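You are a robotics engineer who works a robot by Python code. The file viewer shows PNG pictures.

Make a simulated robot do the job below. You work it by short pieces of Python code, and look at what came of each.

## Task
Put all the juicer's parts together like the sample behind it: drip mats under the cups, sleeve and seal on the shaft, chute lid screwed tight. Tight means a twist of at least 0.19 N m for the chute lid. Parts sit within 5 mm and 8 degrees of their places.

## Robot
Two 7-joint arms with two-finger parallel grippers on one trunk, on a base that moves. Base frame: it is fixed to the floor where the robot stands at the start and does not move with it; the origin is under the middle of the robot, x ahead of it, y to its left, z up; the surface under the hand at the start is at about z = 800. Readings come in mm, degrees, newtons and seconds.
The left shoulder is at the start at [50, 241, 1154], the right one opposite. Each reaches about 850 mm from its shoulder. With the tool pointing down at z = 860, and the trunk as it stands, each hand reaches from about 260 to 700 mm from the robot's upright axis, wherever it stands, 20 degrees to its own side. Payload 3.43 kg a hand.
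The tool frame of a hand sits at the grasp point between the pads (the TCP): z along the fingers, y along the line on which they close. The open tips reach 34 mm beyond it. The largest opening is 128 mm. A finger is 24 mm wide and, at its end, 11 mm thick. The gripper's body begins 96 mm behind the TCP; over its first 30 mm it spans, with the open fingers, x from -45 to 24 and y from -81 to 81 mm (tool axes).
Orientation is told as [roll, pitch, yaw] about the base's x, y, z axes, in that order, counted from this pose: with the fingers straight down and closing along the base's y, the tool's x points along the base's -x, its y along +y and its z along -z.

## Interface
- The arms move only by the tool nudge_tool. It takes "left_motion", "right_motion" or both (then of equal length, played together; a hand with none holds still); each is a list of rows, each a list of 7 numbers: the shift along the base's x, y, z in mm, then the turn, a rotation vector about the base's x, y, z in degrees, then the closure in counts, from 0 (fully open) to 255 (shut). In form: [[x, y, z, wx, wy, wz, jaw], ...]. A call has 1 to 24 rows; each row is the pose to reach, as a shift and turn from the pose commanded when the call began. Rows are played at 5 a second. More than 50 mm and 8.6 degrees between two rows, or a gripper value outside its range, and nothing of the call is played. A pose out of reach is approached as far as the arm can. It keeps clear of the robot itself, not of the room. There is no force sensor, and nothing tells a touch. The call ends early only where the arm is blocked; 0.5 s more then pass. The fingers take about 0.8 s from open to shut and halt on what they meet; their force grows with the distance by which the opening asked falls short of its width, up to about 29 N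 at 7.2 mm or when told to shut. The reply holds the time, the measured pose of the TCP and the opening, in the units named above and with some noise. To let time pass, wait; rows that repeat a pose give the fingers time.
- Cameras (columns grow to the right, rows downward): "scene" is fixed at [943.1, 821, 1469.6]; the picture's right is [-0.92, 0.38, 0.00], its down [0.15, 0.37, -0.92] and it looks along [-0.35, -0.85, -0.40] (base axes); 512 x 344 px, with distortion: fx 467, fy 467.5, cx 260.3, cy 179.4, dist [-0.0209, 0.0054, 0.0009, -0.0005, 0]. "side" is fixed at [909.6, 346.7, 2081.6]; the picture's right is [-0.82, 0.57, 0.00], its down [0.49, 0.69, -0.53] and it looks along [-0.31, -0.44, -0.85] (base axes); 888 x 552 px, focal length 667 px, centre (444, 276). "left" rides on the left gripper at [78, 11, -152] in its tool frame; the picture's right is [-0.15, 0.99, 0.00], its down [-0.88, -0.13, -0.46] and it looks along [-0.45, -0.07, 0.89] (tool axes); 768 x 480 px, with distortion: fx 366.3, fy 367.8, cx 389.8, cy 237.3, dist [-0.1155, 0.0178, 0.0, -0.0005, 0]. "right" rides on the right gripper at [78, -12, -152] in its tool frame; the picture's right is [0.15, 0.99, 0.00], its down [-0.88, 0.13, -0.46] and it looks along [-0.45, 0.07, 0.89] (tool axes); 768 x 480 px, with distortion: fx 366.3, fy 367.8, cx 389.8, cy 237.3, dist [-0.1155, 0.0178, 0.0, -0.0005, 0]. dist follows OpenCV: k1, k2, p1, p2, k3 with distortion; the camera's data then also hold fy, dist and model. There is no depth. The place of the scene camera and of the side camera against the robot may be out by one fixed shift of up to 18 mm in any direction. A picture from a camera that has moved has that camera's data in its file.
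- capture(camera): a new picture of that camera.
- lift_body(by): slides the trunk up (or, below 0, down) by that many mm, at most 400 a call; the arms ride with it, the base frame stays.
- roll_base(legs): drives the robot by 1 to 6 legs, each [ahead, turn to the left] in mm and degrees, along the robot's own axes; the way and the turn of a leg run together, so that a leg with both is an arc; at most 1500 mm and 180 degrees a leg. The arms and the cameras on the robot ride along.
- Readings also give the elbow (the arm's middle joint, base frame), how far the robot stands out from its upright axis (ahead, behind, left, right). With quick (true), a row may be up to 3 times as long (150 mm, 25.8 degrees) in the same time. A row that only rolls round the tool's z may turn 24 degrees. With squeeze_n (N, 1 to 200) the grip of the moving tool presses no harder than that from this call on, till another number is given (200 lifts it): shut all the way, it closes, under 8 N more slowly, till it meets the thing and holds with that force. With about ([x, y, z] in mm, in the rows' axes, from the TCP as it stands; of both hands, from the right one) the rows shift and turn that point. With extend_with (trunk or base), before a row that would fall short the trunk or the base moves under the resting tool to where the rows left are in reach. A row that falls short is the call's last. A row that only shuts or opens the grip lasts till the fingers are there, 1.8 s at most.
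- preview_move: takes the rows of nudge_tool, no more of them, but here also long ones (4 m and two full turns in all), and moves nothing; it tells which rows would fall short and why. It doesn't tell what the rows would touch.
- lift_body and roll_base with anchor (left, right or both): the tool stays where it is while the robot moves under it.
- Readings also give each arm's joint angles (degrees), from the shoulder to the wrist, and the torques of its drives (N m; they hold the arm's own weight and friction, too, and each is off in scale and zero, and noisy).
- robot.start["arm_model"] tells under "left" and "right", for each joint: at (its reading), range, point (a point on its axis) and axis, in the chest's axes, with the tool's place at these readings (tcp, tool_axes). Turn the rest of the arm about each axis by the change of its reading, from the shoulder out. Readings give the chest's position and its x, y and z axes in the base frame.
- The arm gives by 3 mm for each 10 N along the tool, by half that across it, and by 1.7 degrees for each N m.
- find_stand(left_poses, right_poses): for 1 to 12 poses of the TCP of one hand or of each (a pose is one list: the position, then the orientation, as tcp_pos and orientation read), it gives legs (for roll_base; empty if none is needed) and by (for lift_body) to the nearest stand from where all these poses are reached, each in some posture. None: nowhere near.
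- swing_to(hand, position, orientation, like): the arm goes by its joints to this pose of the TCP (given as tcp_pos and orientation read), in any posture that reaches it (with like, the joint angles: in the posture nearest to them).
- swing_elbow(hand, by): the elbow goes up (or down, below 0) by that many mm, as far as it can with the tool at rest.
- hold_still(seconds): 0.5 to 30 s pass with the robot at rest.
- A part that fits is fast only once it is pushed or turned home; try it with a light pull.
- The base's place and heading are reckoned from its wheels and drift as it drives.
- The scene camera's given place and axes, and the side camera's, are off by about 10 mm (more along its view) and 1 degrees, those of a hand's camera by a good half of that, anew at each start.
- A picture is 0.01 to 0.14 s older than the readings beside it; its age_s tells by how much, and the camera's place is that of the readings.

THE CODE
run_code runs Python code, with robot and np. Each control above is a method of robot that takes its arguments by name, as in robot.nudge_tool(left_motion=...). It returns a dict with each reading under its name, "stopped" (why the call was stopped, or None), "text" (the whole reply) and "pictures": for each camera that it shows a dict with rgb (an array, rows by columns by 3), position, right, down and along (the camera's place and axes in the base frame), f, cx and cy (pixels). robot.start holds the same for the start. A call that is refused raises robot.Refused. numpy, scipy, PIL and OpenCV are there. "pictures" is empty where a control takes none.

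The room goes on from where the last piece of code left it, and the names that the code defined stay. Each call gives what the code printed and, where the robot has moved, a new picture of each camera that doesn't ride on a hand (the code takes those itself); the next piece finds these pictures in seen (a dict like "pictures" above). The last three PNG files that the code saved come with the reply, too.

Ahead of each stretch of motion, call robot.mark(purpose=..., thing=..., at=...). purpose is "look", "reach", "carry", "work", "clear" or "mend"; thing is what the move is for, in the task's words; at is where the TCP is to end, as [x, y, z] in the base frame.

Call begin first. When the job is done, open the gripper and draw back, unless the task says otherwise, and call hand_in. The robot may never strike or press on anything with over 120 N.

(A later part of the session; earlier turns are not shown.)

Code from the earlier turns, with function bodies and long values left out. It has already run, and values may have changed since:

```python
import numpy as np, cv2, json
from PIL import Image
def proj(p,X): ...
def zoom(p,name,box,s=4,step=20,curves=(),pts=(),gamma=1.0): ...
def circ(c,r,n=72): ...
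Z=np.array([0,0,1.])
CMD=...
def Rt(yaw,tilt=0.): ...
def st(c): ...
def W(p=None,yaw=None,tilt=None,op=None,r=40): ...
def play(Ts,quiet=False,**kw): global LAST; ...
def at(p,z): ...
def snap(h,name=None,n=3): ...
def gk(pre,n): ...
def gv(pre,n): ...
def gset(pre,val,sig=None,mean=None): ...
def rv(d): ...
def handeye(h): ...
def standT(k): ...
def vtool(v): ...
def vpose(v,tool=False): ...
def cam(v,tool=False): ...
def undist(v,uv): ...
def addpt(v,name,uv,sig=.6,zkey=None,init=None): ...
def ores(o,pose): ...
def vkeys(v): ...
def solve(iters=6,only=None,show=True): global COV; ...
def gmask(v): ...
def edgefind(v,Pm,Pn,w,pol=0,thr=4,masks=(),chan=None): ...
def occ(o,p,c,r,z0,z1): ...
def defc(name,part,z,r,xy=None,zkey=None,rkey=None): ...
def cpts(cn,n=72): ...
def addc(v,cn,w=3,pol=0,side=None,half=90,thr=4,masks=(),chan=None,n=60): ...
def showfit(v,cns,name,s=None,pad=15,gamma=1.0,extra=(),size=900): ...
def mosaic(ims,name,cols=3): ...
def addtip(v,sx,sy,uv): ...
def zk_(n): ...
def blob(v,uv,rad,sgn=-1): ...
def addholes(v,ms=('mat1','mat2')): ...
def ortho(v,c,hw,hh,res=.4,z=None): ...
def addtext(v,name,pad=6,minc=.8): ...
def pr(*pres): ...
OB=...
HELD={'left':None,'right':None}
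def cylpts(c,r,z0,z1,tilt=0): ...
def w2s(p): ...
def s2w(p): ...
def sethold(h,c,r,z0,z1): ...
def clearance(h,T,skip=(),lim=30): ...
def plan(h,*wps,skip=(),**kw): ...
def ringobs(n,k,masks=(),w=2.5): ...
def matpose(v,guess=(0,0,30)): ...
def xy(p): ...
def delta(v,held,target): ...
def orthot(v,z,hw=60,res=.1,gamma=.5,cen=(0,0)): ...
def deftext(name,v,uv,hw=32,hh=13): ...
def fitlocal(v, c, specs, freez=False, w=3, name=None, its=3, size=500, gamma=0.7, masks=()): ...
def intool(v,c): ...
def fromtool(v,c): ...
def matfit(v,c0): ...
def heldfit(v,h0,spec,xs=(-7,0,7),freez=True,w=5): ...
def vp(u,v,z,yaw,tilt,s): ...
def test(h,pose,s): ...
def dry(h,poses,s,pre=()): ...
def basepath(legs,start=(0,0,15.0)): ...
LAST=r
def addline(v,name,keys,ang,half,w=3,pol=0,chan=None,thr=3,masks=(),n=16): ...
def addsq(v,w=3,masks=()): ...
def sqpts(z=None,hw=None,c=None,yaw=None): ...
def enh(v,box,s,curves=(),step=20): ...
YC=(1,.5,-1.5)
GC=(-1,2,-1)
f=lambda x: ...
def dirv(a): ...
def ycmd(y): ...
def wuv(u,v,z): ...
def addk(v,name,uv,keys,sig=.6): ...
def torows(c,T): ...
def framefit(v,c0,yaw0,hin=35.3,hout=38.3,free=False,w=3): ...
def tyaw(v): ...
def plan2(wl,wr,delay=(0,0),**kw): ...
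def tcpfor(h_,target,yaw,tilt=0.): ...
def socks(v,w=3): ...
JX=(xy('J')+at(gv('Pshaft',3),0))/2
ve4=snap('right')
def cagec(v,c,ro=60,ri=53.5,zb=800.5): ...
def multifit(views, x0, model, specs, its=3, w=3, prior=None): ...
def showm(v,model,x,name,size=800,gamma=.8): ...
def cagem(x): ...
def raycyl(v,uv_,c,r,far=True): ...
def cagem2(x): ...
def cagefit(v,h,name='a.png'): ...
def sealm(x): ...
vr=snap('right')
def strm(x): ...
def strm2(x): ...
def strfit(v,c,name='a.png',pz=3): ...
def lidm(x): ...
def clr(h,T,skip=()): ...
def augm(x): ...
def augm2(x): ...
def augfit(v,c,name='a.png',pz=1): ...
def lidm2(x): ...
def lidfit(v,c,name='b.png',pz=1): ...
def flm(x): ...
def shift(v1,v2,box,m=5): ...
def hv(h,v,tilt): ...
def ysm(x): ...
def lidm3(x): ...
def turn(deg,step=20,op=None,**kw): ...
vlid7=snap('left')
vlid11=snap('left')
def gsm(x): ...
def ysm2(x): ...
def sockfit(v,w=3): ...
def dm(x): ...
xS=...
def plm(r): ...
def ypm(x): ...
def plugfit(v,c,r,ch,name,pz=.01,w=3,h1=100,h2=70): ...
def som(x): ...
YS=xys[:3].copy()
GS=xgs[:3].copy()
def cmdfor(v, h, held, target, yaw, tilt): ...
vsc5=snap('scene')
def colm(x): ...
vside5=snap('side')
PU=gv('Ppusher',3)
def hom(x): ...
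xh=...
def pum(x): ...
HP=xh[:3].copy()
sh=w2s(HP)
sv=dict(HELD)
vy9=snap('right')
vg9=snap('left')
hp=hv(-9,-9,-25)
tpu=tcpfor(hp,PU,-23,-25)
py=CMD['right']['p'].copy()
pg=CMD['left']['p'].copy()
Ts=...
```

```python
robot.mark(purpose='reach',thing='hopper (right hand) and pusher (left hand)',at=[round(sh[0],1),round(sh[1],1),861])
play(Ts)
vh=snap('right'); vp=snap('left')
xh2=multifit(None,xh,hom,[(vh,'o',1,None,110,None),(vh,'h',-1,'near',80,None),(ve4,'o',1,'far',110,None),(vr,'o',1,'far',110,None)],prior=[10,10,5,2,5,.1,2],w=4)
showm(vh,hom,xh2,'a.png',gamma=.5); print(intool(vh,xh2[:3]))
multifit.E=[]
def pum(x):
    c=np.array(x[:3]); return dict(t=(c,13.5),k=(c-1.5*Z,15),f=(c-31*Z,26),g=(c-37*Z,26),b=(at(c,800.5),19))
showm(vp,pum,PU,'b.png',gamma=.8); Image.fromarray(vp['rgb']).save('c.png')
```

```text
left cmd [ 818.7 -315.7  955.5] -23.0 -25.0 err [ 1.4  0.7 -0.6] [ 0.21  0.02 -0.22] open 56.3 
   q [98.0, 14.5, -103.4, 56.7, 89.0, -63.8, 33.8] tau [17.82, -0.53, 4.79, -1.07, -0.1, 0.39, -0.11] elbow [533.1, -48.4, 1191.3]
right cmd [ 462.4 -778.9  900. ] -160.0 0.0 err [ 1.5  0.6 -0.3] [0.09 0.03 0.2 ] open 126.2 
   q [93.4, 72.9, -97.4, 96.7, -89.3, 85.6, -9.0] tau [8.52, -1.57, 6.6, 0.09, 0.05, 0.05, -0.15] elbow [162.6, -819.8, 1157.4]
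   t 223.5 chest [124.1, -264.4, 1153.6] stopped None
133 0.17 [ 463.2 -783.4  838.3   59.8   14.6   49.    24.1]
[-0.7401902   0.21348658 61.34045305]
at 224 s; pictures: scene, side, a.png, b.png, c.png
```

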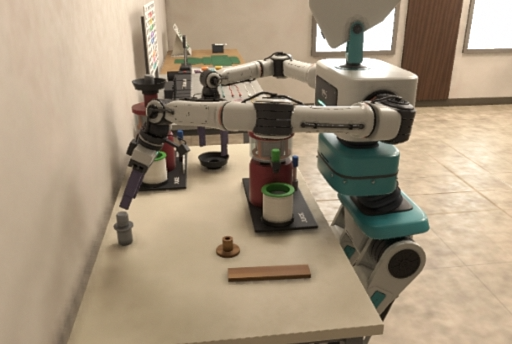

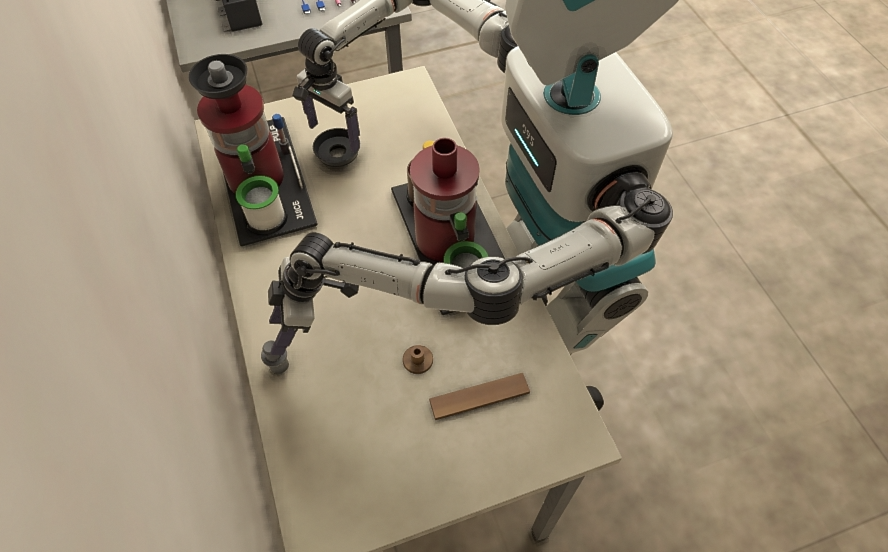

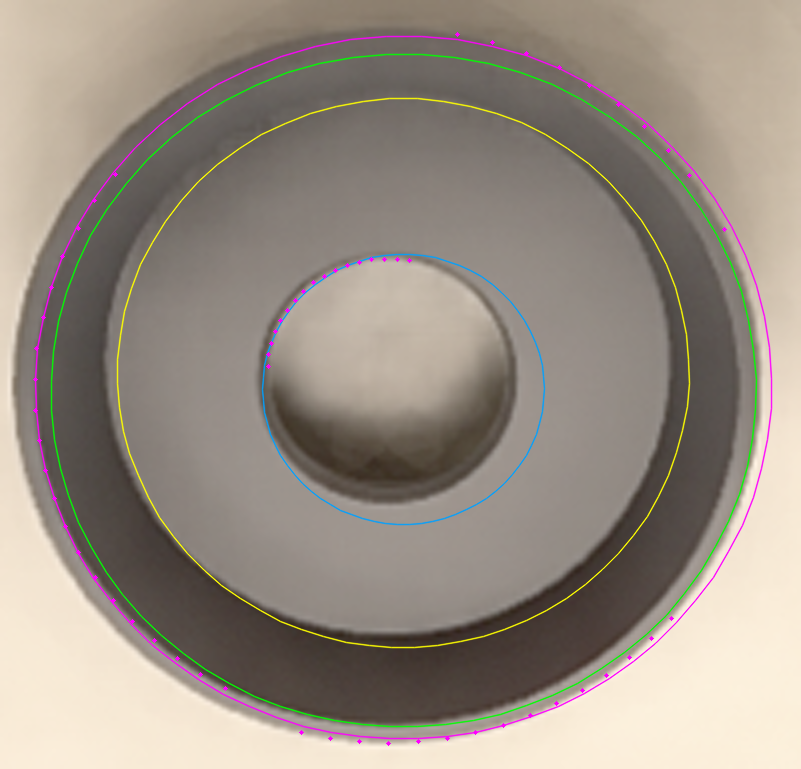

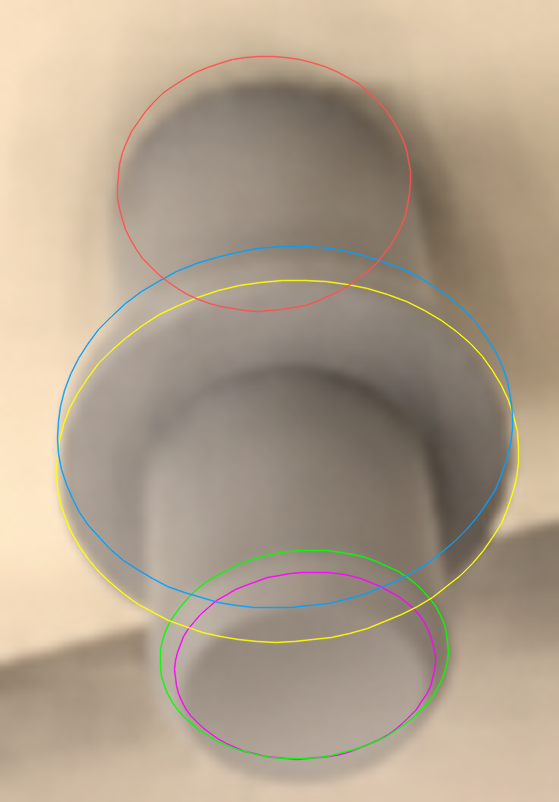

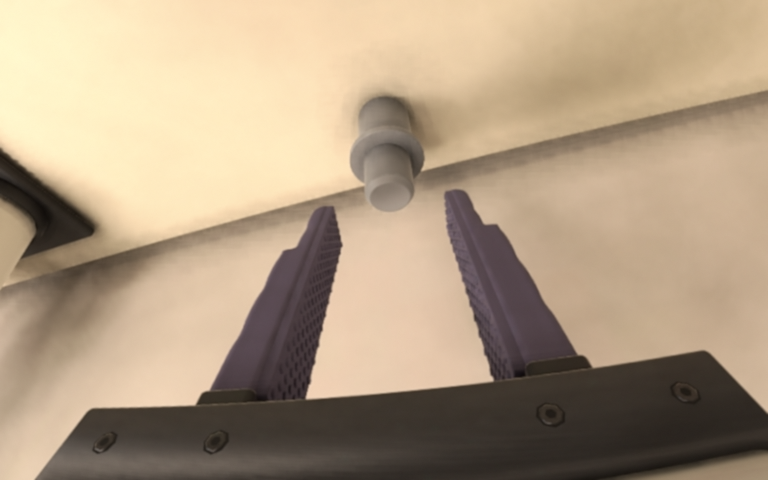

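```python
t_,R_=vtool(vh)
c0_=xh2[:3]+R_@np.array([0.6,-2.7,0])
xh2=multifit(None,[*c0_,60.3,22.5,49.5,22],hom,[(vh,'o',1,None,110,None),(vh,'i',1,'far',120,None),(vh,'f',-1,'far',140,None),(vh,'h',1,'far',80,None)],prior=[10,10,1,2,5,2,2],w=2.5)
showm(vh,hom,xh2,'a.png',gamma=.5); print(intool(vh,xh2[:3]))
def pum(x):
    c=np.array(x[:3]); return dict(t=(c,x[3]-2),k=(c-2*Z,x[3]),n=(c-x[4]*Z,x[3]),f=(c-x[4]*Z,x[5]),b=(at(c,802.5),x[6]))
xp=multifit(None,[857.5,-339,890.5,15,32,26,19.5],pum,[(vp,'k',1,'far',60,None),(vp,'t',-1,'near',80,None),(vp,'n',-1,'near',60,None),(vp,'f',1,'far',110,None),(vp,'b',1,'near',80,None),
     (vside5,'f',1,None,80,None),(vside5,'t',-1,'near',80,None),(vsc5,'k',1,'far',80,None),(vsc5,'t',-1,'near',60,None)],prior=[5,5,3,1,3,1,1],w=2.5,its=4)
mosaic([showm(v,pum,xp,None,size=700,gamma=.8) for v in (vp,vside5,vsc5)],'b.png',3)
```

```text
200 0.17 [ 462.3 -780.8  838.5   60.6   19.4   49.1   19.5]
[-0.6974808  -2.51908365 61.14319277]
227 0.22 [ 857.8 -339.2  890.5   14.9   35.1   25.8   19.1]
at 224 s; pictures: a.png, b.png
```

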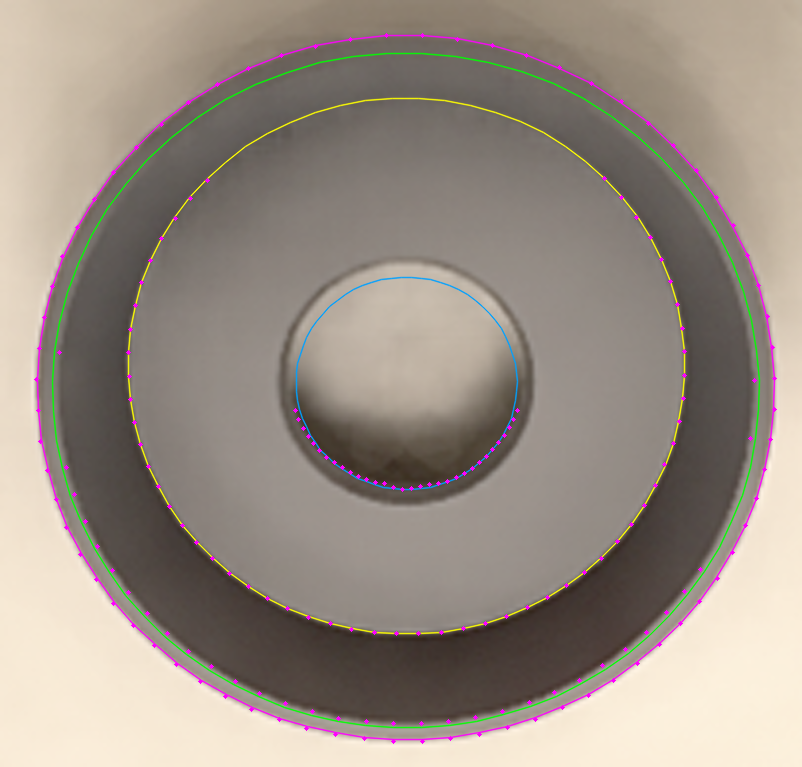

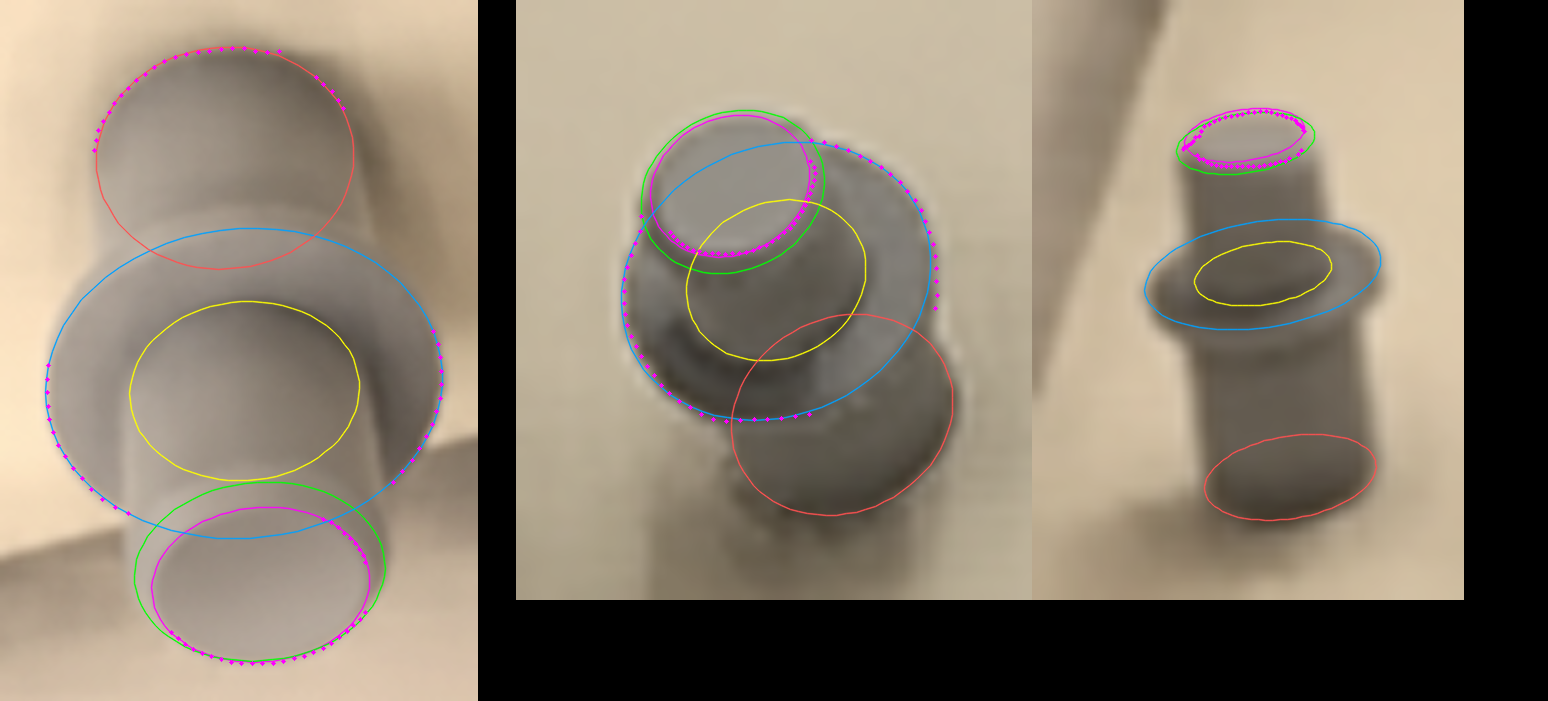

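```python
HP=xh2[:3].copy(); PU=xp[:3].copy(); OB['pusher']=(at(PU,0),26,856); OB['knob']=(at(PU,0),15.5,891); OB['hopper']=(at(HP,0),60.6,838.5)
hp=hv(-9,-7.5,-25); dl=delta(vp,hp,PU); dr=delta(vh,[0,0,37.5],HP); print(dl,dr)
pl=CMD['left']['p']+dl; prr=CMD['right']['p']+dr
Ts=plan2([W(pl+[-7,3,24],-23,-25,52,r=15),W(pl,-23,-25,50)],[W(prr,-160,0,128)])
play(Ts)
vh2=snap('right'); vp2=snap('left')
def hom2(x):
    c=np.array(x[:3]); return dict(o=(c,60.6),f=(c+[x[3],x[4],-19.4],49.1))
def hopfit(v,c,name='a.png',pz=1):
    x=multifit(None,[*c,0,0],hom2,[(v,'o',0,None,110,None),(v,'f',-1,'far',140,None)],prior=[10,10,pz,1,1],w=2.5,its=4)
    print('rim',np.round(intool(v,x[:3]),1),'floor',np.round(intool(v,x[:3]+[x[3],x[4],-19.4]),1)); showm(v,hom2,x,name,gamma=.5); return x
xh3=hopfit(vh2,HP)
def pum2(x):
    c=np.array(x[:3]); e=np.array([x[3],x[4],0]); return dict(t=(c,13.3),k=(c-2*Z,15.3),n=(c-35.1*Z+e*.4,15.3),f=(c-35.1*Z+e*.4,25.8),b=(c-88*Z+e,19.1))
multifit.E=[]; showm(vp2,pum2,[*PU,0,0],'b.png',size=700); print(intool(vp2,PU),hp)
```

```text
[ 22.45032358 -10.80439098 -57.06013837] [ -1.52126465   2.16709814 -23.63942186]
4 rows: every row is in reach | near: {'left': {'knob': (9, 3.8), 'pusher': (7, 4.0)}, 'right': {'hopper': (6, 4.0)}}
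left cmd [ 841.1 -326.5  898.5] -23.0 -25.0 err [-0.6 -0.9  0.3] [ 0.08 -0.04 -0.16] open 50.4 
   q [90.4, 8.1, -102.4, 43.5, 87.7, -59.3, 27.8] tau [18.27, -0.05, 3.67, -0.32, -0.14, 0.49, -0.03] elbow [532.8, -85.4, 1153.2]
right cmd [ 460.9 -776.7  876.4] -160.0 0.0 err [-0.1  0.5 -1.5] [0.09 0.03 0.2 ] open 126.2 
   q [90.6, 72.8, -98.3, 96.9, -90.6, 82.2, -8.5] tau [8.38, -1.18, 6.27, 0.06, 0.05, 0.05, -0.16] elbow [164.4, -820.6, 1152.4]
   t 224.7 chest [124.1, -264.4, 1153.7] stopped None
132 0.1 [ 461.5 -781.4  838.7    0.1    0.1]
rim [-0.3  0.3 36.6] floor [-0.2  0.3 56. ]
[-5.67950916  1.34439729 11.61210428] [-4.98713312  0.         10.60087276]
at 225 s; pictures: scene, side, a.png, b.png
```

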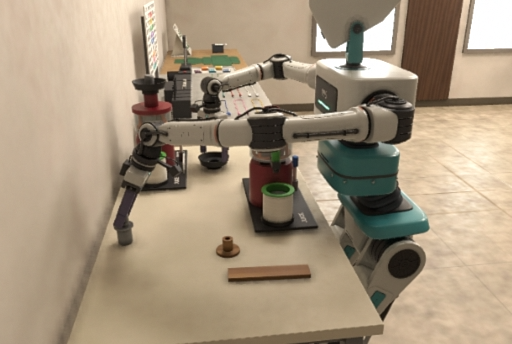

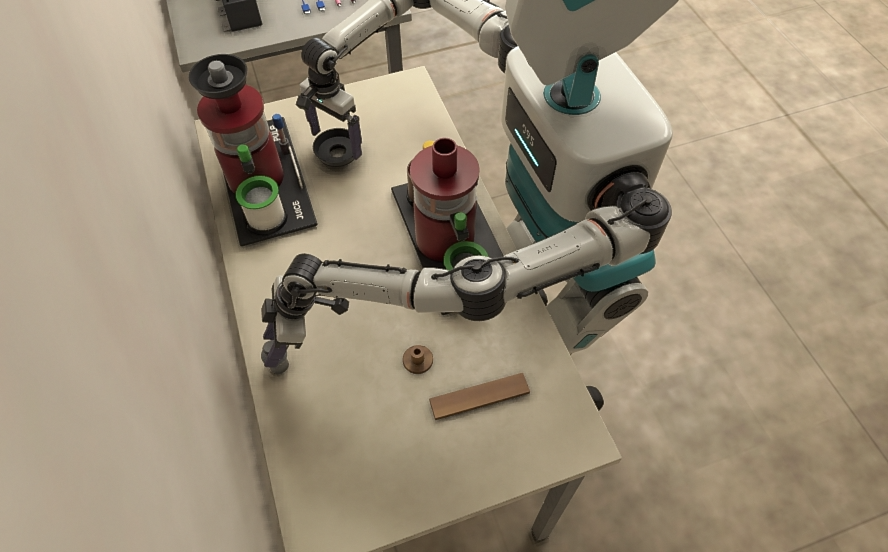

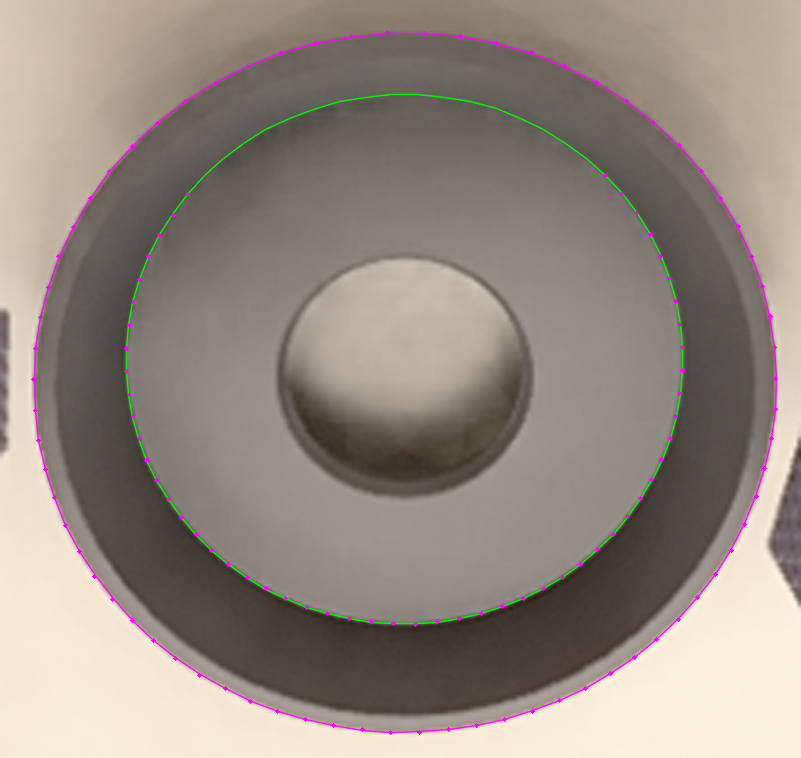

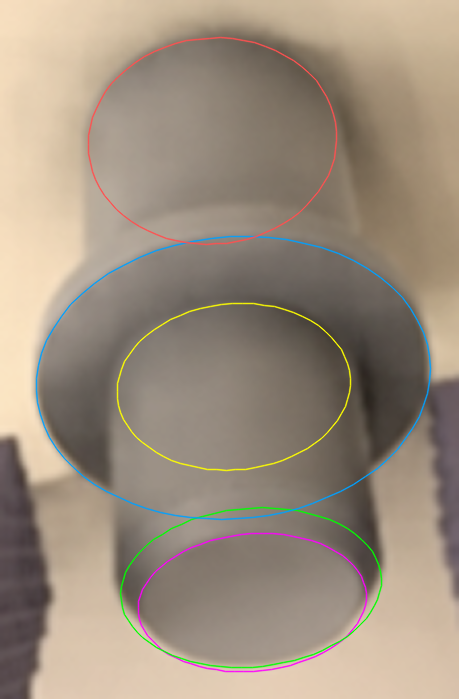

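```python
prr=CMD['right']['p'].copy(); pl=CMD['left']['p']+Rt(-23,-25)@np.array([0,0.8,0])
TR=np.array([np.r_[prr+[0,0,-z],-160,0,128] for z in (4,10,14)]); TL=np.array([np.r_[pl,-23,-25,50]]*3)
play({'right':TR,'left':TL})
ez=LAST['right_tcp_pos'][2]-CMD['right']['p'][2]
vh3=snap('right'); xh4=hopfit(vh3,xh3[:3],None)
if ez<1 and abs(xh4[2]-838.6)<1.5:
    qa=st(CMD['right']); qa[5]=112; ql=st(CMD['left']); ql[5]=22
    play({'right':qa[None],'left':ql[None]})
    vh4=snap('right'); vp3=snap('left'); xh5=hopfit(vh4,xh4[:3])
    def pufit(v,c,name='b.png',pz=.3,e0=(0,0)):
        x=multifit(None,[*c,*e0],pum2,[(v,'k',1,'far',50,None),(v,'n',-1,'near',60,None),(v,'f',1,None,110,None),(v,'b',1,'near',80,None)],prior=[10,10,pz,2,2],w=2.5,its=4)
        print('top',np.round(intool(v,x[:3]),1),'bottom',np.round(intool(v,x[:3]+[x[3],x[4],-90]),1)); showm(v,pum2,x,name,size=700); return x
    xp3=pufit(vp3,PU)
```

```text
right cmd [ 460.9 -776.7  862.4] -160.0 0.0 err [ 0.3 -0.3 -1. ] [0.09 0.03 0.2 ] open 126.2 
   q [89.0, 72.5, -98.8, 96.6, -91.3, 80.2, -8.4] tau [8.14, -1.07, 6.44, -0.39, 0.03, 0.01, -0.14] elbow [169.8, -815.6, 1147.6]
left cmd [ 841.5 -325.7  898.5] -23.0 -25.0 err [ 0.3 -0.1  0. ] [ 0.08 -0.04 -0.16] open 50.4 
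   q [90.4, 8.3, -102.4, 43.6, 87.7, -59.3, 27.8] tau [18.64, -0.35, 3.98, -0.53, -0.06, 0.41, -0.06] elbow [531.6, -80.7, 1152.2]
   t 225.7 chest [124.1, -264.4, 1153.6] stopped None
119 0.12 [ 461.8 -781.9  839.5    0.1    0.1]
rim [-0.3  0.4 22.3] floor [-0.1  0.4 41.7]
right cmd [ 460.9 -776.7  862.4] -160.0 0.0 err [ 0.3 -0.2 -1.1] [0.09 0.03 0.2 ] open 118.3 
   q [89.0, 72.4, -98.9, 96.6, -91.3, 80.2, -8.4] tau [8.49, -0.3, 6.39, 0.02, 0.06, 0.03, -0.16] elbow [169.8, -815.6, 1147.6]
left cmd [ 841.5 -325.7  898.5] -23.0 -25.0 err [ 0.3 -0.1  0. ] [ 0.08 -0.04 -0.16] open 30.4 
   q [90.4, 8.3, -102.4, 43.6, 87.7, -59.3, 27.8] tau [18.73, -0.51, 3.93, -0.44, -0.04, 0.42, -0.04] elbow [531.6, -80.7, 1152.2]
   t 227.1 chest [124.1, -264.4, 1153.6] stopped None
118 0.12 [ 461.7 -781.7  839.5    0.1    0.1]
rim [-0.3  0.3 22.2] floor [-0.1  0.3 41.6]
92 0.27 [ 858.5 -339.3  890.    -0.6    0.3]
top [-5.6 -0.  11.9] bottom [33.  -0.1 93.2]
at 227 s; pictures: scene, side, a.png, b.png
```

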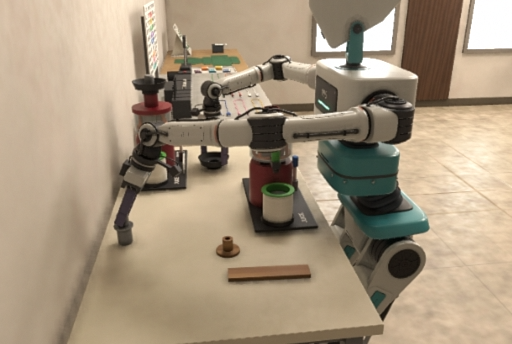

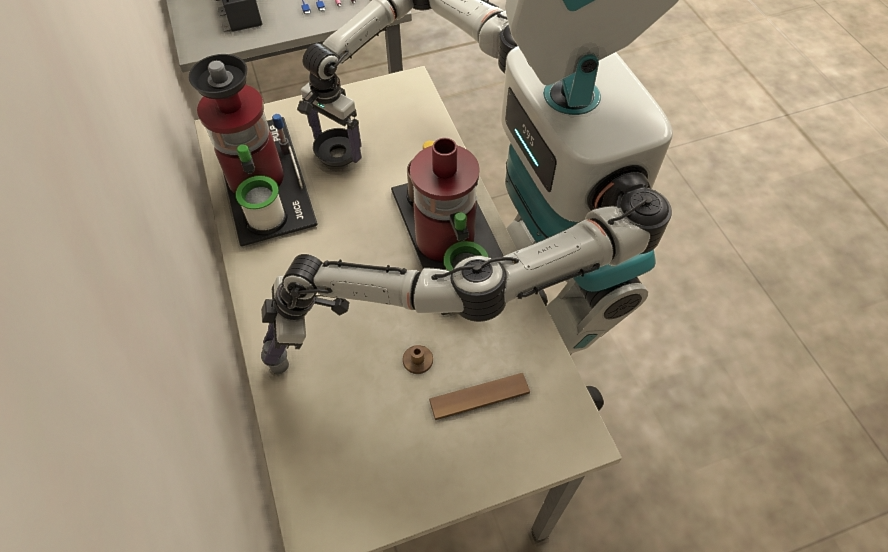

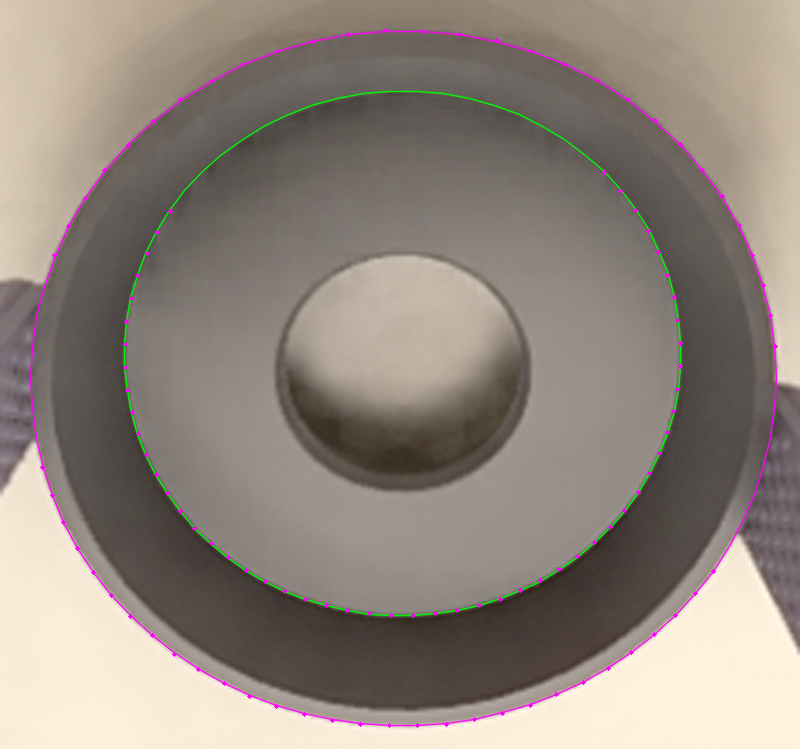

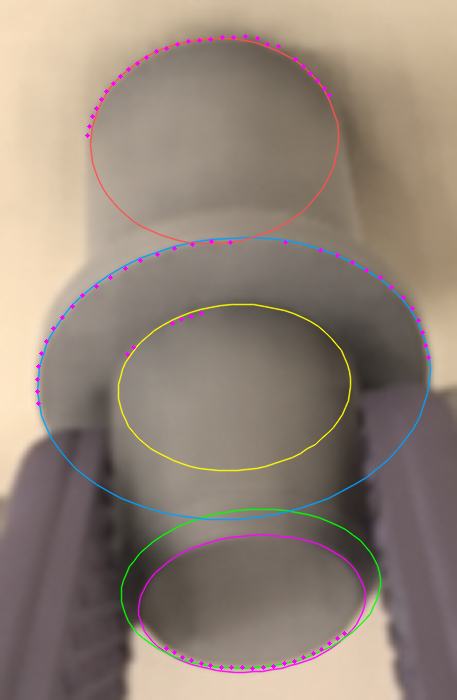

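```python
hho=intool(vh4,xh5[:3]); hpu=intool(vp3,xp3[:3]); hpb=intool(vp3,xp3[:3]+[xp3[3],xp3[4],-89.5])
OB.pop('hopper',None); sethold('right',xh5[:3],60.6,800.5,839.5)
CHT=np.array([391.5,-405.9,1115.0])
th=tcpfor(hho+[0,0,39],CHT+[0,0,8],-165,0); print(th)
p=CMD['right']['p'].copy()
T=plan('right',W(p+[0,0,80],-160,0,r=60),W([425,-620,1150],-162,0,r=110),W([th[0]+12,th[1]-70,1204],-165,0,r=40),W([th[0],th[1],1202],-165,0,r=12),W(th,-165,0),vmax=42)
print(np.round(T[:,:4]).tolist()); print(clr('right',T[:-3]))
```

```text
[ 385.4204756  -402.43695714 1184.19351655]
17 rows: every row is in reach | near: {'card': (18, 0.0), 'shaft': (7, 17.0)}
[[461.0, -777.0, 876.0, -160.0], [461.0, -777.0, 903.0, -160.0], [459.0, -769.0, 942.0, -160.0], [455.0, -750.0, 977.0, -160.0], [449.0, -726.0, 1009.0, -161.0], [444.0, -702.0, 1041.0, -161.0], [438.0, -678.0, 1073.0, -161.0], [433.0, -652.0, 1103.0, -162.0], [426.0, -624.0, 1130.0, -162.0], [420.0, -592.0, 1154.0, -163.0], [413.0, -557.0, 1173.0, -163.0], [406.0, -520.0, 1187.0, -164.0], [399.0, -482.0, 1198.0, -165.0], [392.0, -443.0, 1203.0, -165.0], [387.0, -412.0, 1202.0, -165.0], [385.0, -402.0, 1189.0, -165.0], [385.0, -402.0, 1184.0, -165.0]]
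{'card': (18, 0.0), 'shaft': (19, 12.8)}
at 227 s; pictures: scene, side
```

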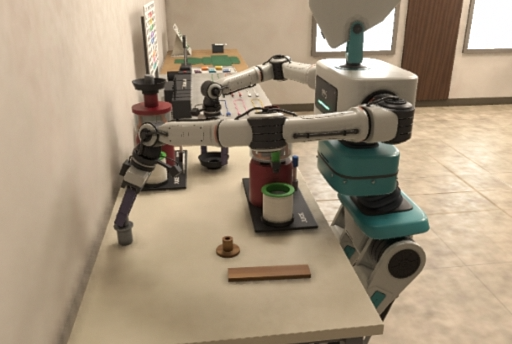

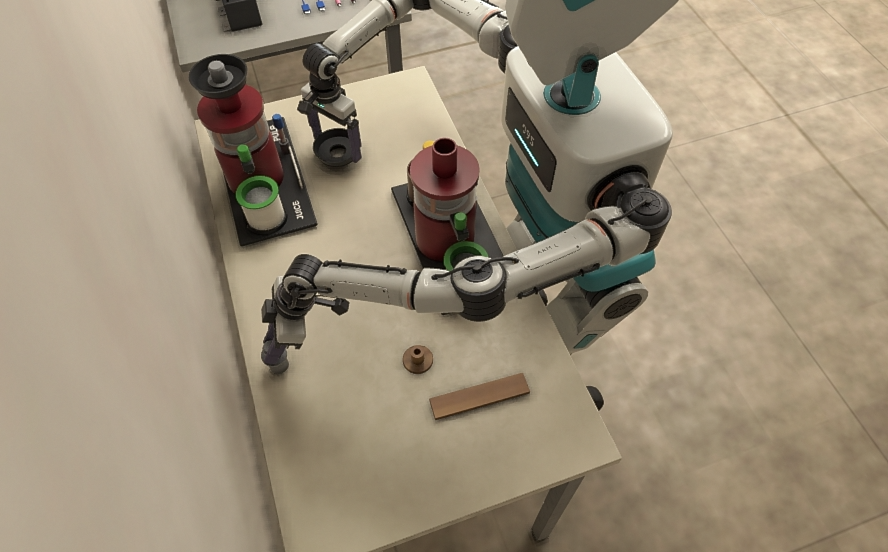

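```python
robot.mark(purpose='carry',thing='hopper onto the chute',at=[round(th[0],1),round(th[1],1),1163])
play({'right':T})
vh5=snap('right'); xh6=hopfit(vh5,fromtool(vh5,hho))
zoom(vh5,'b.png',(340,135,445,235),8,0,curves=[proj(cam(vh5),circ(CHT,20.8)),proj(cam(vh5),circ(CHT,24.8)),proj(cam(vh5),circ(at(JX,1056),7.9))],gamma=.55);
print(xh6[:3]-CHT)
```

```text
right cmd [ 385.4 -402.4 1184.2] -165.0 0.0 err [ 0.2  0.6 -2.1] [0.07 0.12 0.2 ] open 118.3 
   q [137.5, 27.9, -89.0, 107.5, -42.3, 98.2, 56.0] tau [6.74, -0.2, 4.54, -4.1, -0.03, 0.0, -0.16] elbow [281.2, -676.7, 1361.4]
   t 230.9 chest [124.5, -265.0, 1151.4] stopped None
115 0.19 [ 391.7 -405.5 1160.9    0.2    0.1]
rim [-0.2  0.2 22. ] floor [ 0.   0.2 41.4]
[ 0.24443197  0.42793128 45.93456629]
at 231 s; pictures: scene, side, a.png, b.png
```

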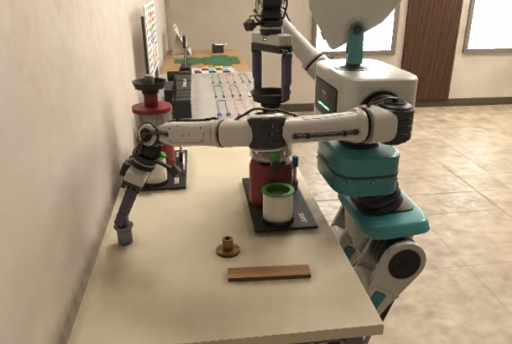

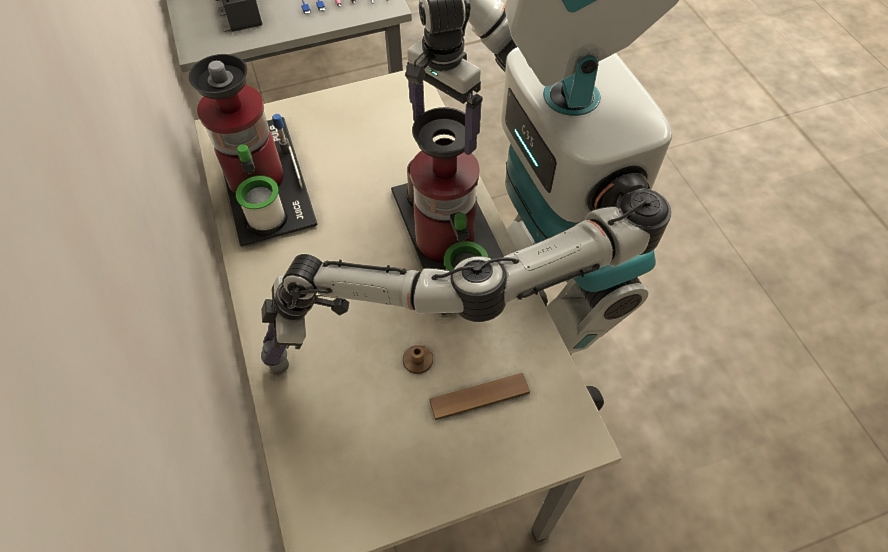

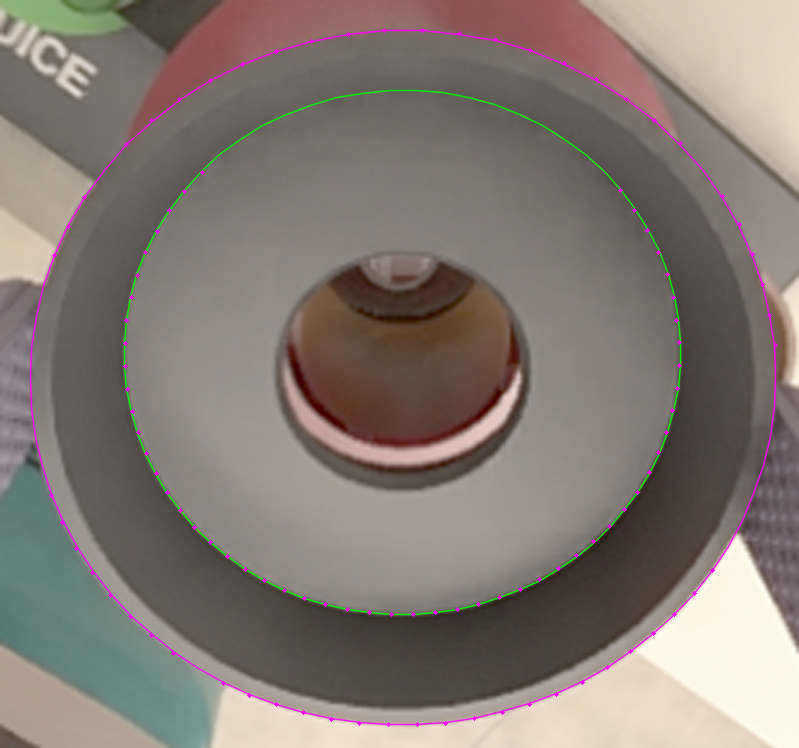

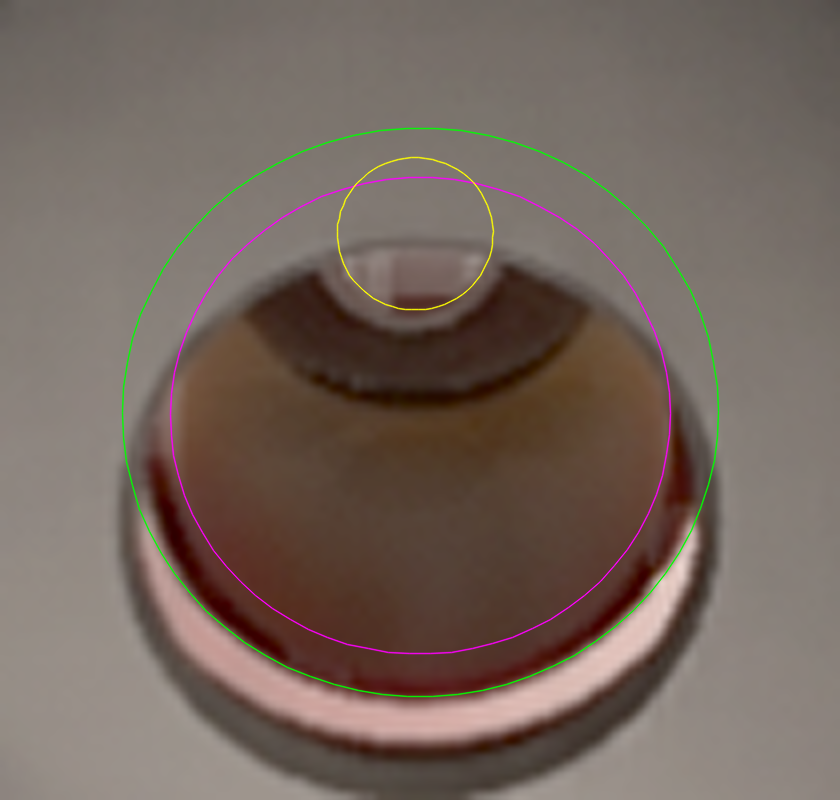

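```python
hho=intool(vh5,xh6[:3]); q=CMD['right']['p']+[-0.3,0.2,0]
play({'right':np.array([np.r_[q+[0,0,-z],-165,0,112] for z in (3,7,11,15)])})
vh6=snap('right'); xh7=hopfit(vh6,fromtool(vh6,hho),'a.png'); print(xh7[:3]-CHT)
ez=LAST['right_tcp_pos'][2]-CMD['right']['p'][2]
if ez<0.8 and abs(intool(vh6,xh7[:3])[2]-hho[2])<1:
    play({'right':np.array([np.r_[q+[0,0,-z],-165,0,112] for z in (20,24,25.5)])})
    vh7=snap('right'); xh8=hopfit(vh7,fromtool(vh7,hho),'b.png'); print(xh8[:3]-CHT)
```

```text
right cmd [ 385.1 -402.2 1169.2] -165.0 0.0 err [ 1.4 -0.3 -1.3] [0.21 0.37 0.3 ] open 118.3 
   q [136.4, 28.6, -89.5, 109.9, -43.3, 96.5, 56.7] tau [6.7, -0.37, 4.08, -4.35, -0.21, -0.19, -0.17] elbow [281.7, -684.3, 1356.3]
   t 231.9 chest [124.4, -265.1, 1151.4] stopped None
116 0.46 [ 392.  -405.5 1147.4   -0.5   -0.1]
rim [-0.2  0.  21. ] floor [-0.6  0.1 40.4]
[ 0.54551507  0.38491619 32.39754238]
at 232 s; pictures: scene, side, a.png
```

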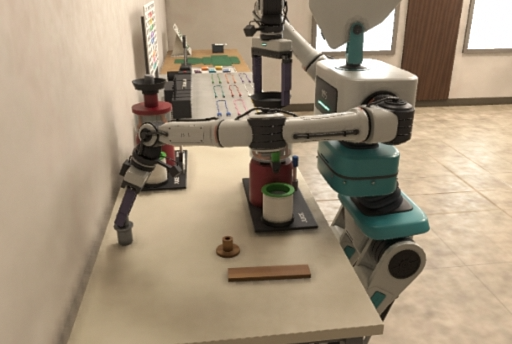

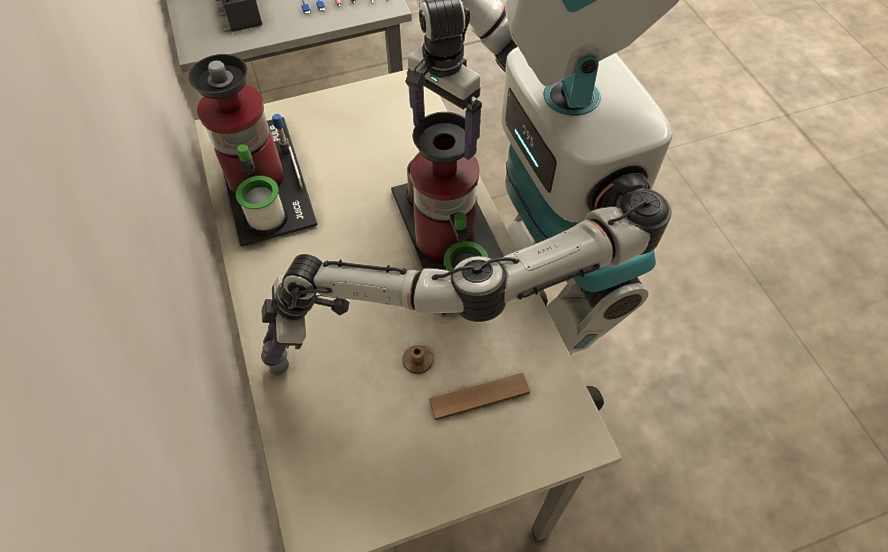

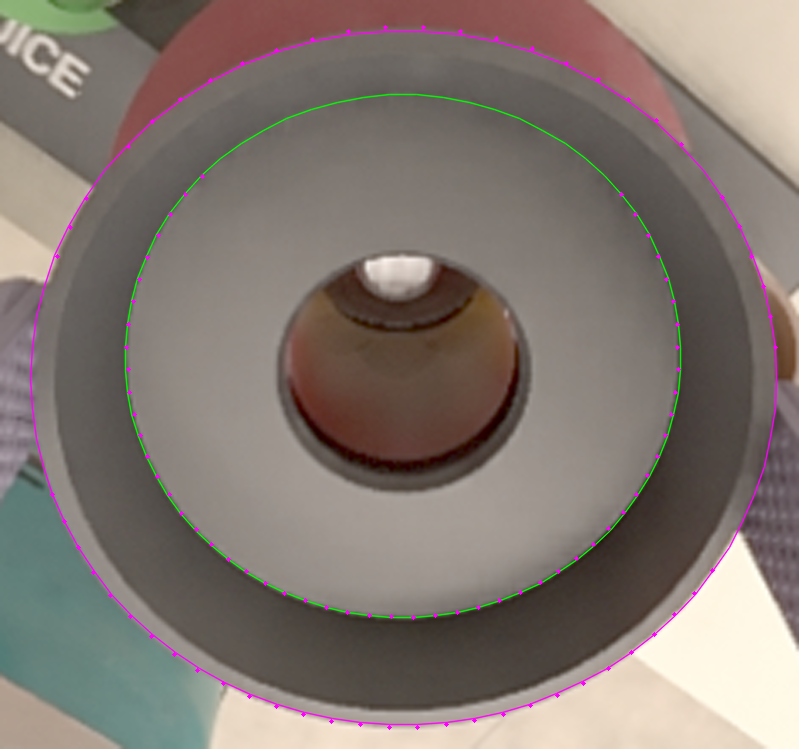

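```python
q=CMD['right']['p']+[-0.8,0.2,0]
play({'right':np.array([np.r_[q+[0,0,-z],-165,0,112] for z in (3,7,10,11.5)])})
vh7=snap('right'); xh8=hopfit(vh7,fromtool(vh7,hho),'b.png',pz=3); print(xh8[:3]-CHT)
```

```text
right cmd [ 384.3 -402.  1157.7] -165.0 0.0 err [-0.2 -0.6  1.8] [ 0.22 -0.04  0.2 ] open 118.3 
   q [135.8, 28.9, -89.8, 111.8, -44.2, 95.1, 57.5] tau [6.34, -1.01, 3.15, -3.38, 0.01, -0.35, -0.12] elbow [283.9, -681.5, 1354.1]
   t 232.9 chest [124.2, -265.0, 1151.5] stopped None
119 0.42 [ 390.5 -405.5 1138.    -0.5   -0.1]
rim [-0.1  0.1 20.9] floor [-0.7  0.1 40.3]
[-1.04263094  0.41706308 22.98935189]
at 233 s; pictures: scene, side, b.png
```

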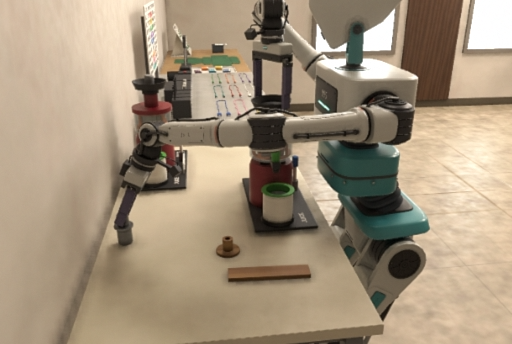

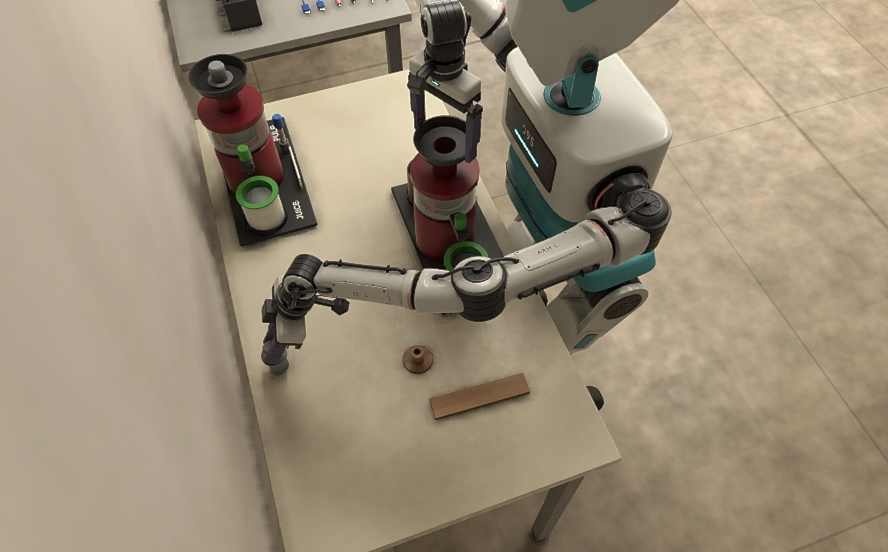

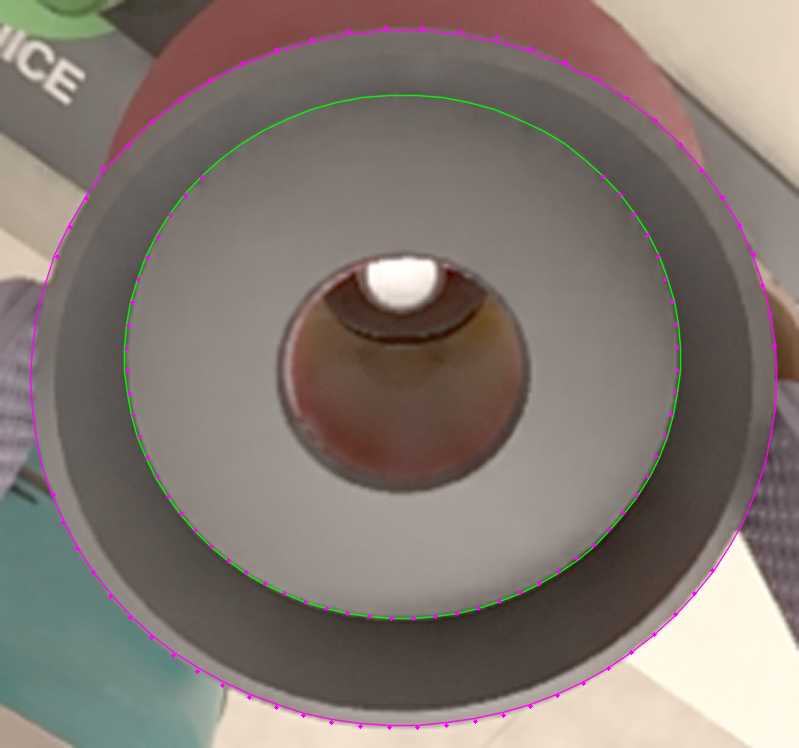

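```python
p=CMD['right']['p'].copy()
robot.mark(purpose='clear',thing='hopper',at=list(np.round(p+[0,0,2.5],1)))
play({'right':np.array([np.r_[p+[0,0,2.5],-165,0,128]])}); HELD['right']=None
vh8=snap('right'); xh9=hopfit(vh8,xh8[:3],'a.png',pz=3); print(xh9[:3]-CHT)
HT=xh9[:3].copy(); OB['hopper']=(at(HT,0),60.6,1138.5)
OB.pop('pusher',None); OB.pop('knob',None); sethold('left',xp3[:3],26,800.5,857)
HOLE=at(0.5*(HT+CHT),1118.6)
tpp=tcpfor(hpb,HOLE+[0,0,9],-100,-25); print(tpp)
p=CMD['right']['p'].copy(); pl=CMD['left']['p'].copy()
Ts=plan2([W(pl+[-5,2,70],-23,-25,r=50),W([660,-300,1170],-55,-25,r=110),W([tpp[0]+85,tpp[1]+30,1264],-92,-25,r=45),W([tpp[0],tpp[1],1260],-100,-25,r=12),W(tpp,-100,-25)],
         [W(p+[0,0,36],-165,0,r=18),W([385,-560,1190],-162,0,r=80),W([400,-720,1090],-158,0)],delay=(0,0),vmax=42)
print(np.round(Ts['left'][:,:4]).tolist()); print(np.round(Ts['right'][:,:4]).tolist()); print(clr('left',Ts['left'][:-3]),clr('right',Ts['right'][1:]))
```

```text
right cmd [ 384.3 -402.  1160.2] -165.0 0.0 err [-0.1 -0.5 -0.8] [ 0.22 -0.04  0.2 ] open 127.8 
   q [135.9, 28.9, -89.7, 111.9, -44.2, 95.0, 57.6] tau [6.83, -0.62, 4.34, -4.2, 0.12, 0.09, -0.2] elbow [279.6, -683.9, 1355.7]
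   t 233.6 chest [124.5, -265.0, 1151.3] stopped None
123 0.18 [ 389.6 -406.  1137.     0.2    0.1]
rim [-1.2  0.4 22.5] floor [-1.   0.4 41.9]
[-1.91441991 -0.10646084 22.03963746]
[ 385.99752141 -393.56241419 1225.55462776]
19 rows: every row is in reach | near: {'left': {'hopper': (0, 17.8), 'shaft': (13, 19.0)}, 'right': {'hopper': (4, 1.0)}}
[[840.0, -325.0, 912.0, -23.0], [838.0, -325.0, 940.0, -23.0], [824.0, -322.0, 978.0, -25.0], [800.0, -319.0, 1010.0, -30.0], [773.0, -315.0, 1041.0, -35.0], [746.0, -312.0, 1072.0, -39.0], [719.0, -308.0, 1102.0, -44.0], [690.0, -308.0, 1131.0, -50.0], [659.0, -310.0, 1157.0, -55.0], [626.0, -315.0, 1181.0, -62.0], [593.0, -323.0, 1203.0, -68.0], [558.0, -334.0, 1221.0, -75.0], [523.0, -346.0, 1238.0, -82.0], [487.0, -358.0, 1254.0, -88.0], [449.0, -371.0, 1262.0, -94.0], [411.0, -385.0, 1261.0, -98.0], [386.0, -394.0, 1249.0, -100.0], [386.0, -394.0, 1230.0, -100.0], [386.0, -394.0, 1226.0, -100.0]]
[[384.0, -402.0, 1174.0, -165.0], [384.0, -414.0, 1195.0, -165.0], [385.0, -453.0, 1194.0, -164.0], [385.0, -493.0, 1192.0, -163.0], [386.0, -532.0, 1187.0, -162.0], [387.0, -570.0, 1176.0, -162.0], [390.0, -606.0, 1160.0, -161.0], [393.0, -640.0, 1140.0, -160.0], [396.0, -674.0, 1119.0, -159.0], [398.0, -701.0, 1102.0, -158.0], [400.0, -716.0, 1093.0, -158.0], [400.0, -720.0, 1090.0, -158.0], [400.0, -720.0, 1090.0, -158.0], [400.0, -720.0, 1090.0, -158.0], [400.0, -720.0, 1090.0, -158.0], [400.0, -720.0, 1090.0, -158.0], [400.0, -720.0, 1090.0, -158.0], [400.0, -720.0, 1090.0, -158.0], [400.0, -720.0, 1090.0, -158.0]]
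{'hopper': (22, 14.5)} {'hopper': (12, 4.2)}
at 234 s; pictures: scene, side, a.png
```

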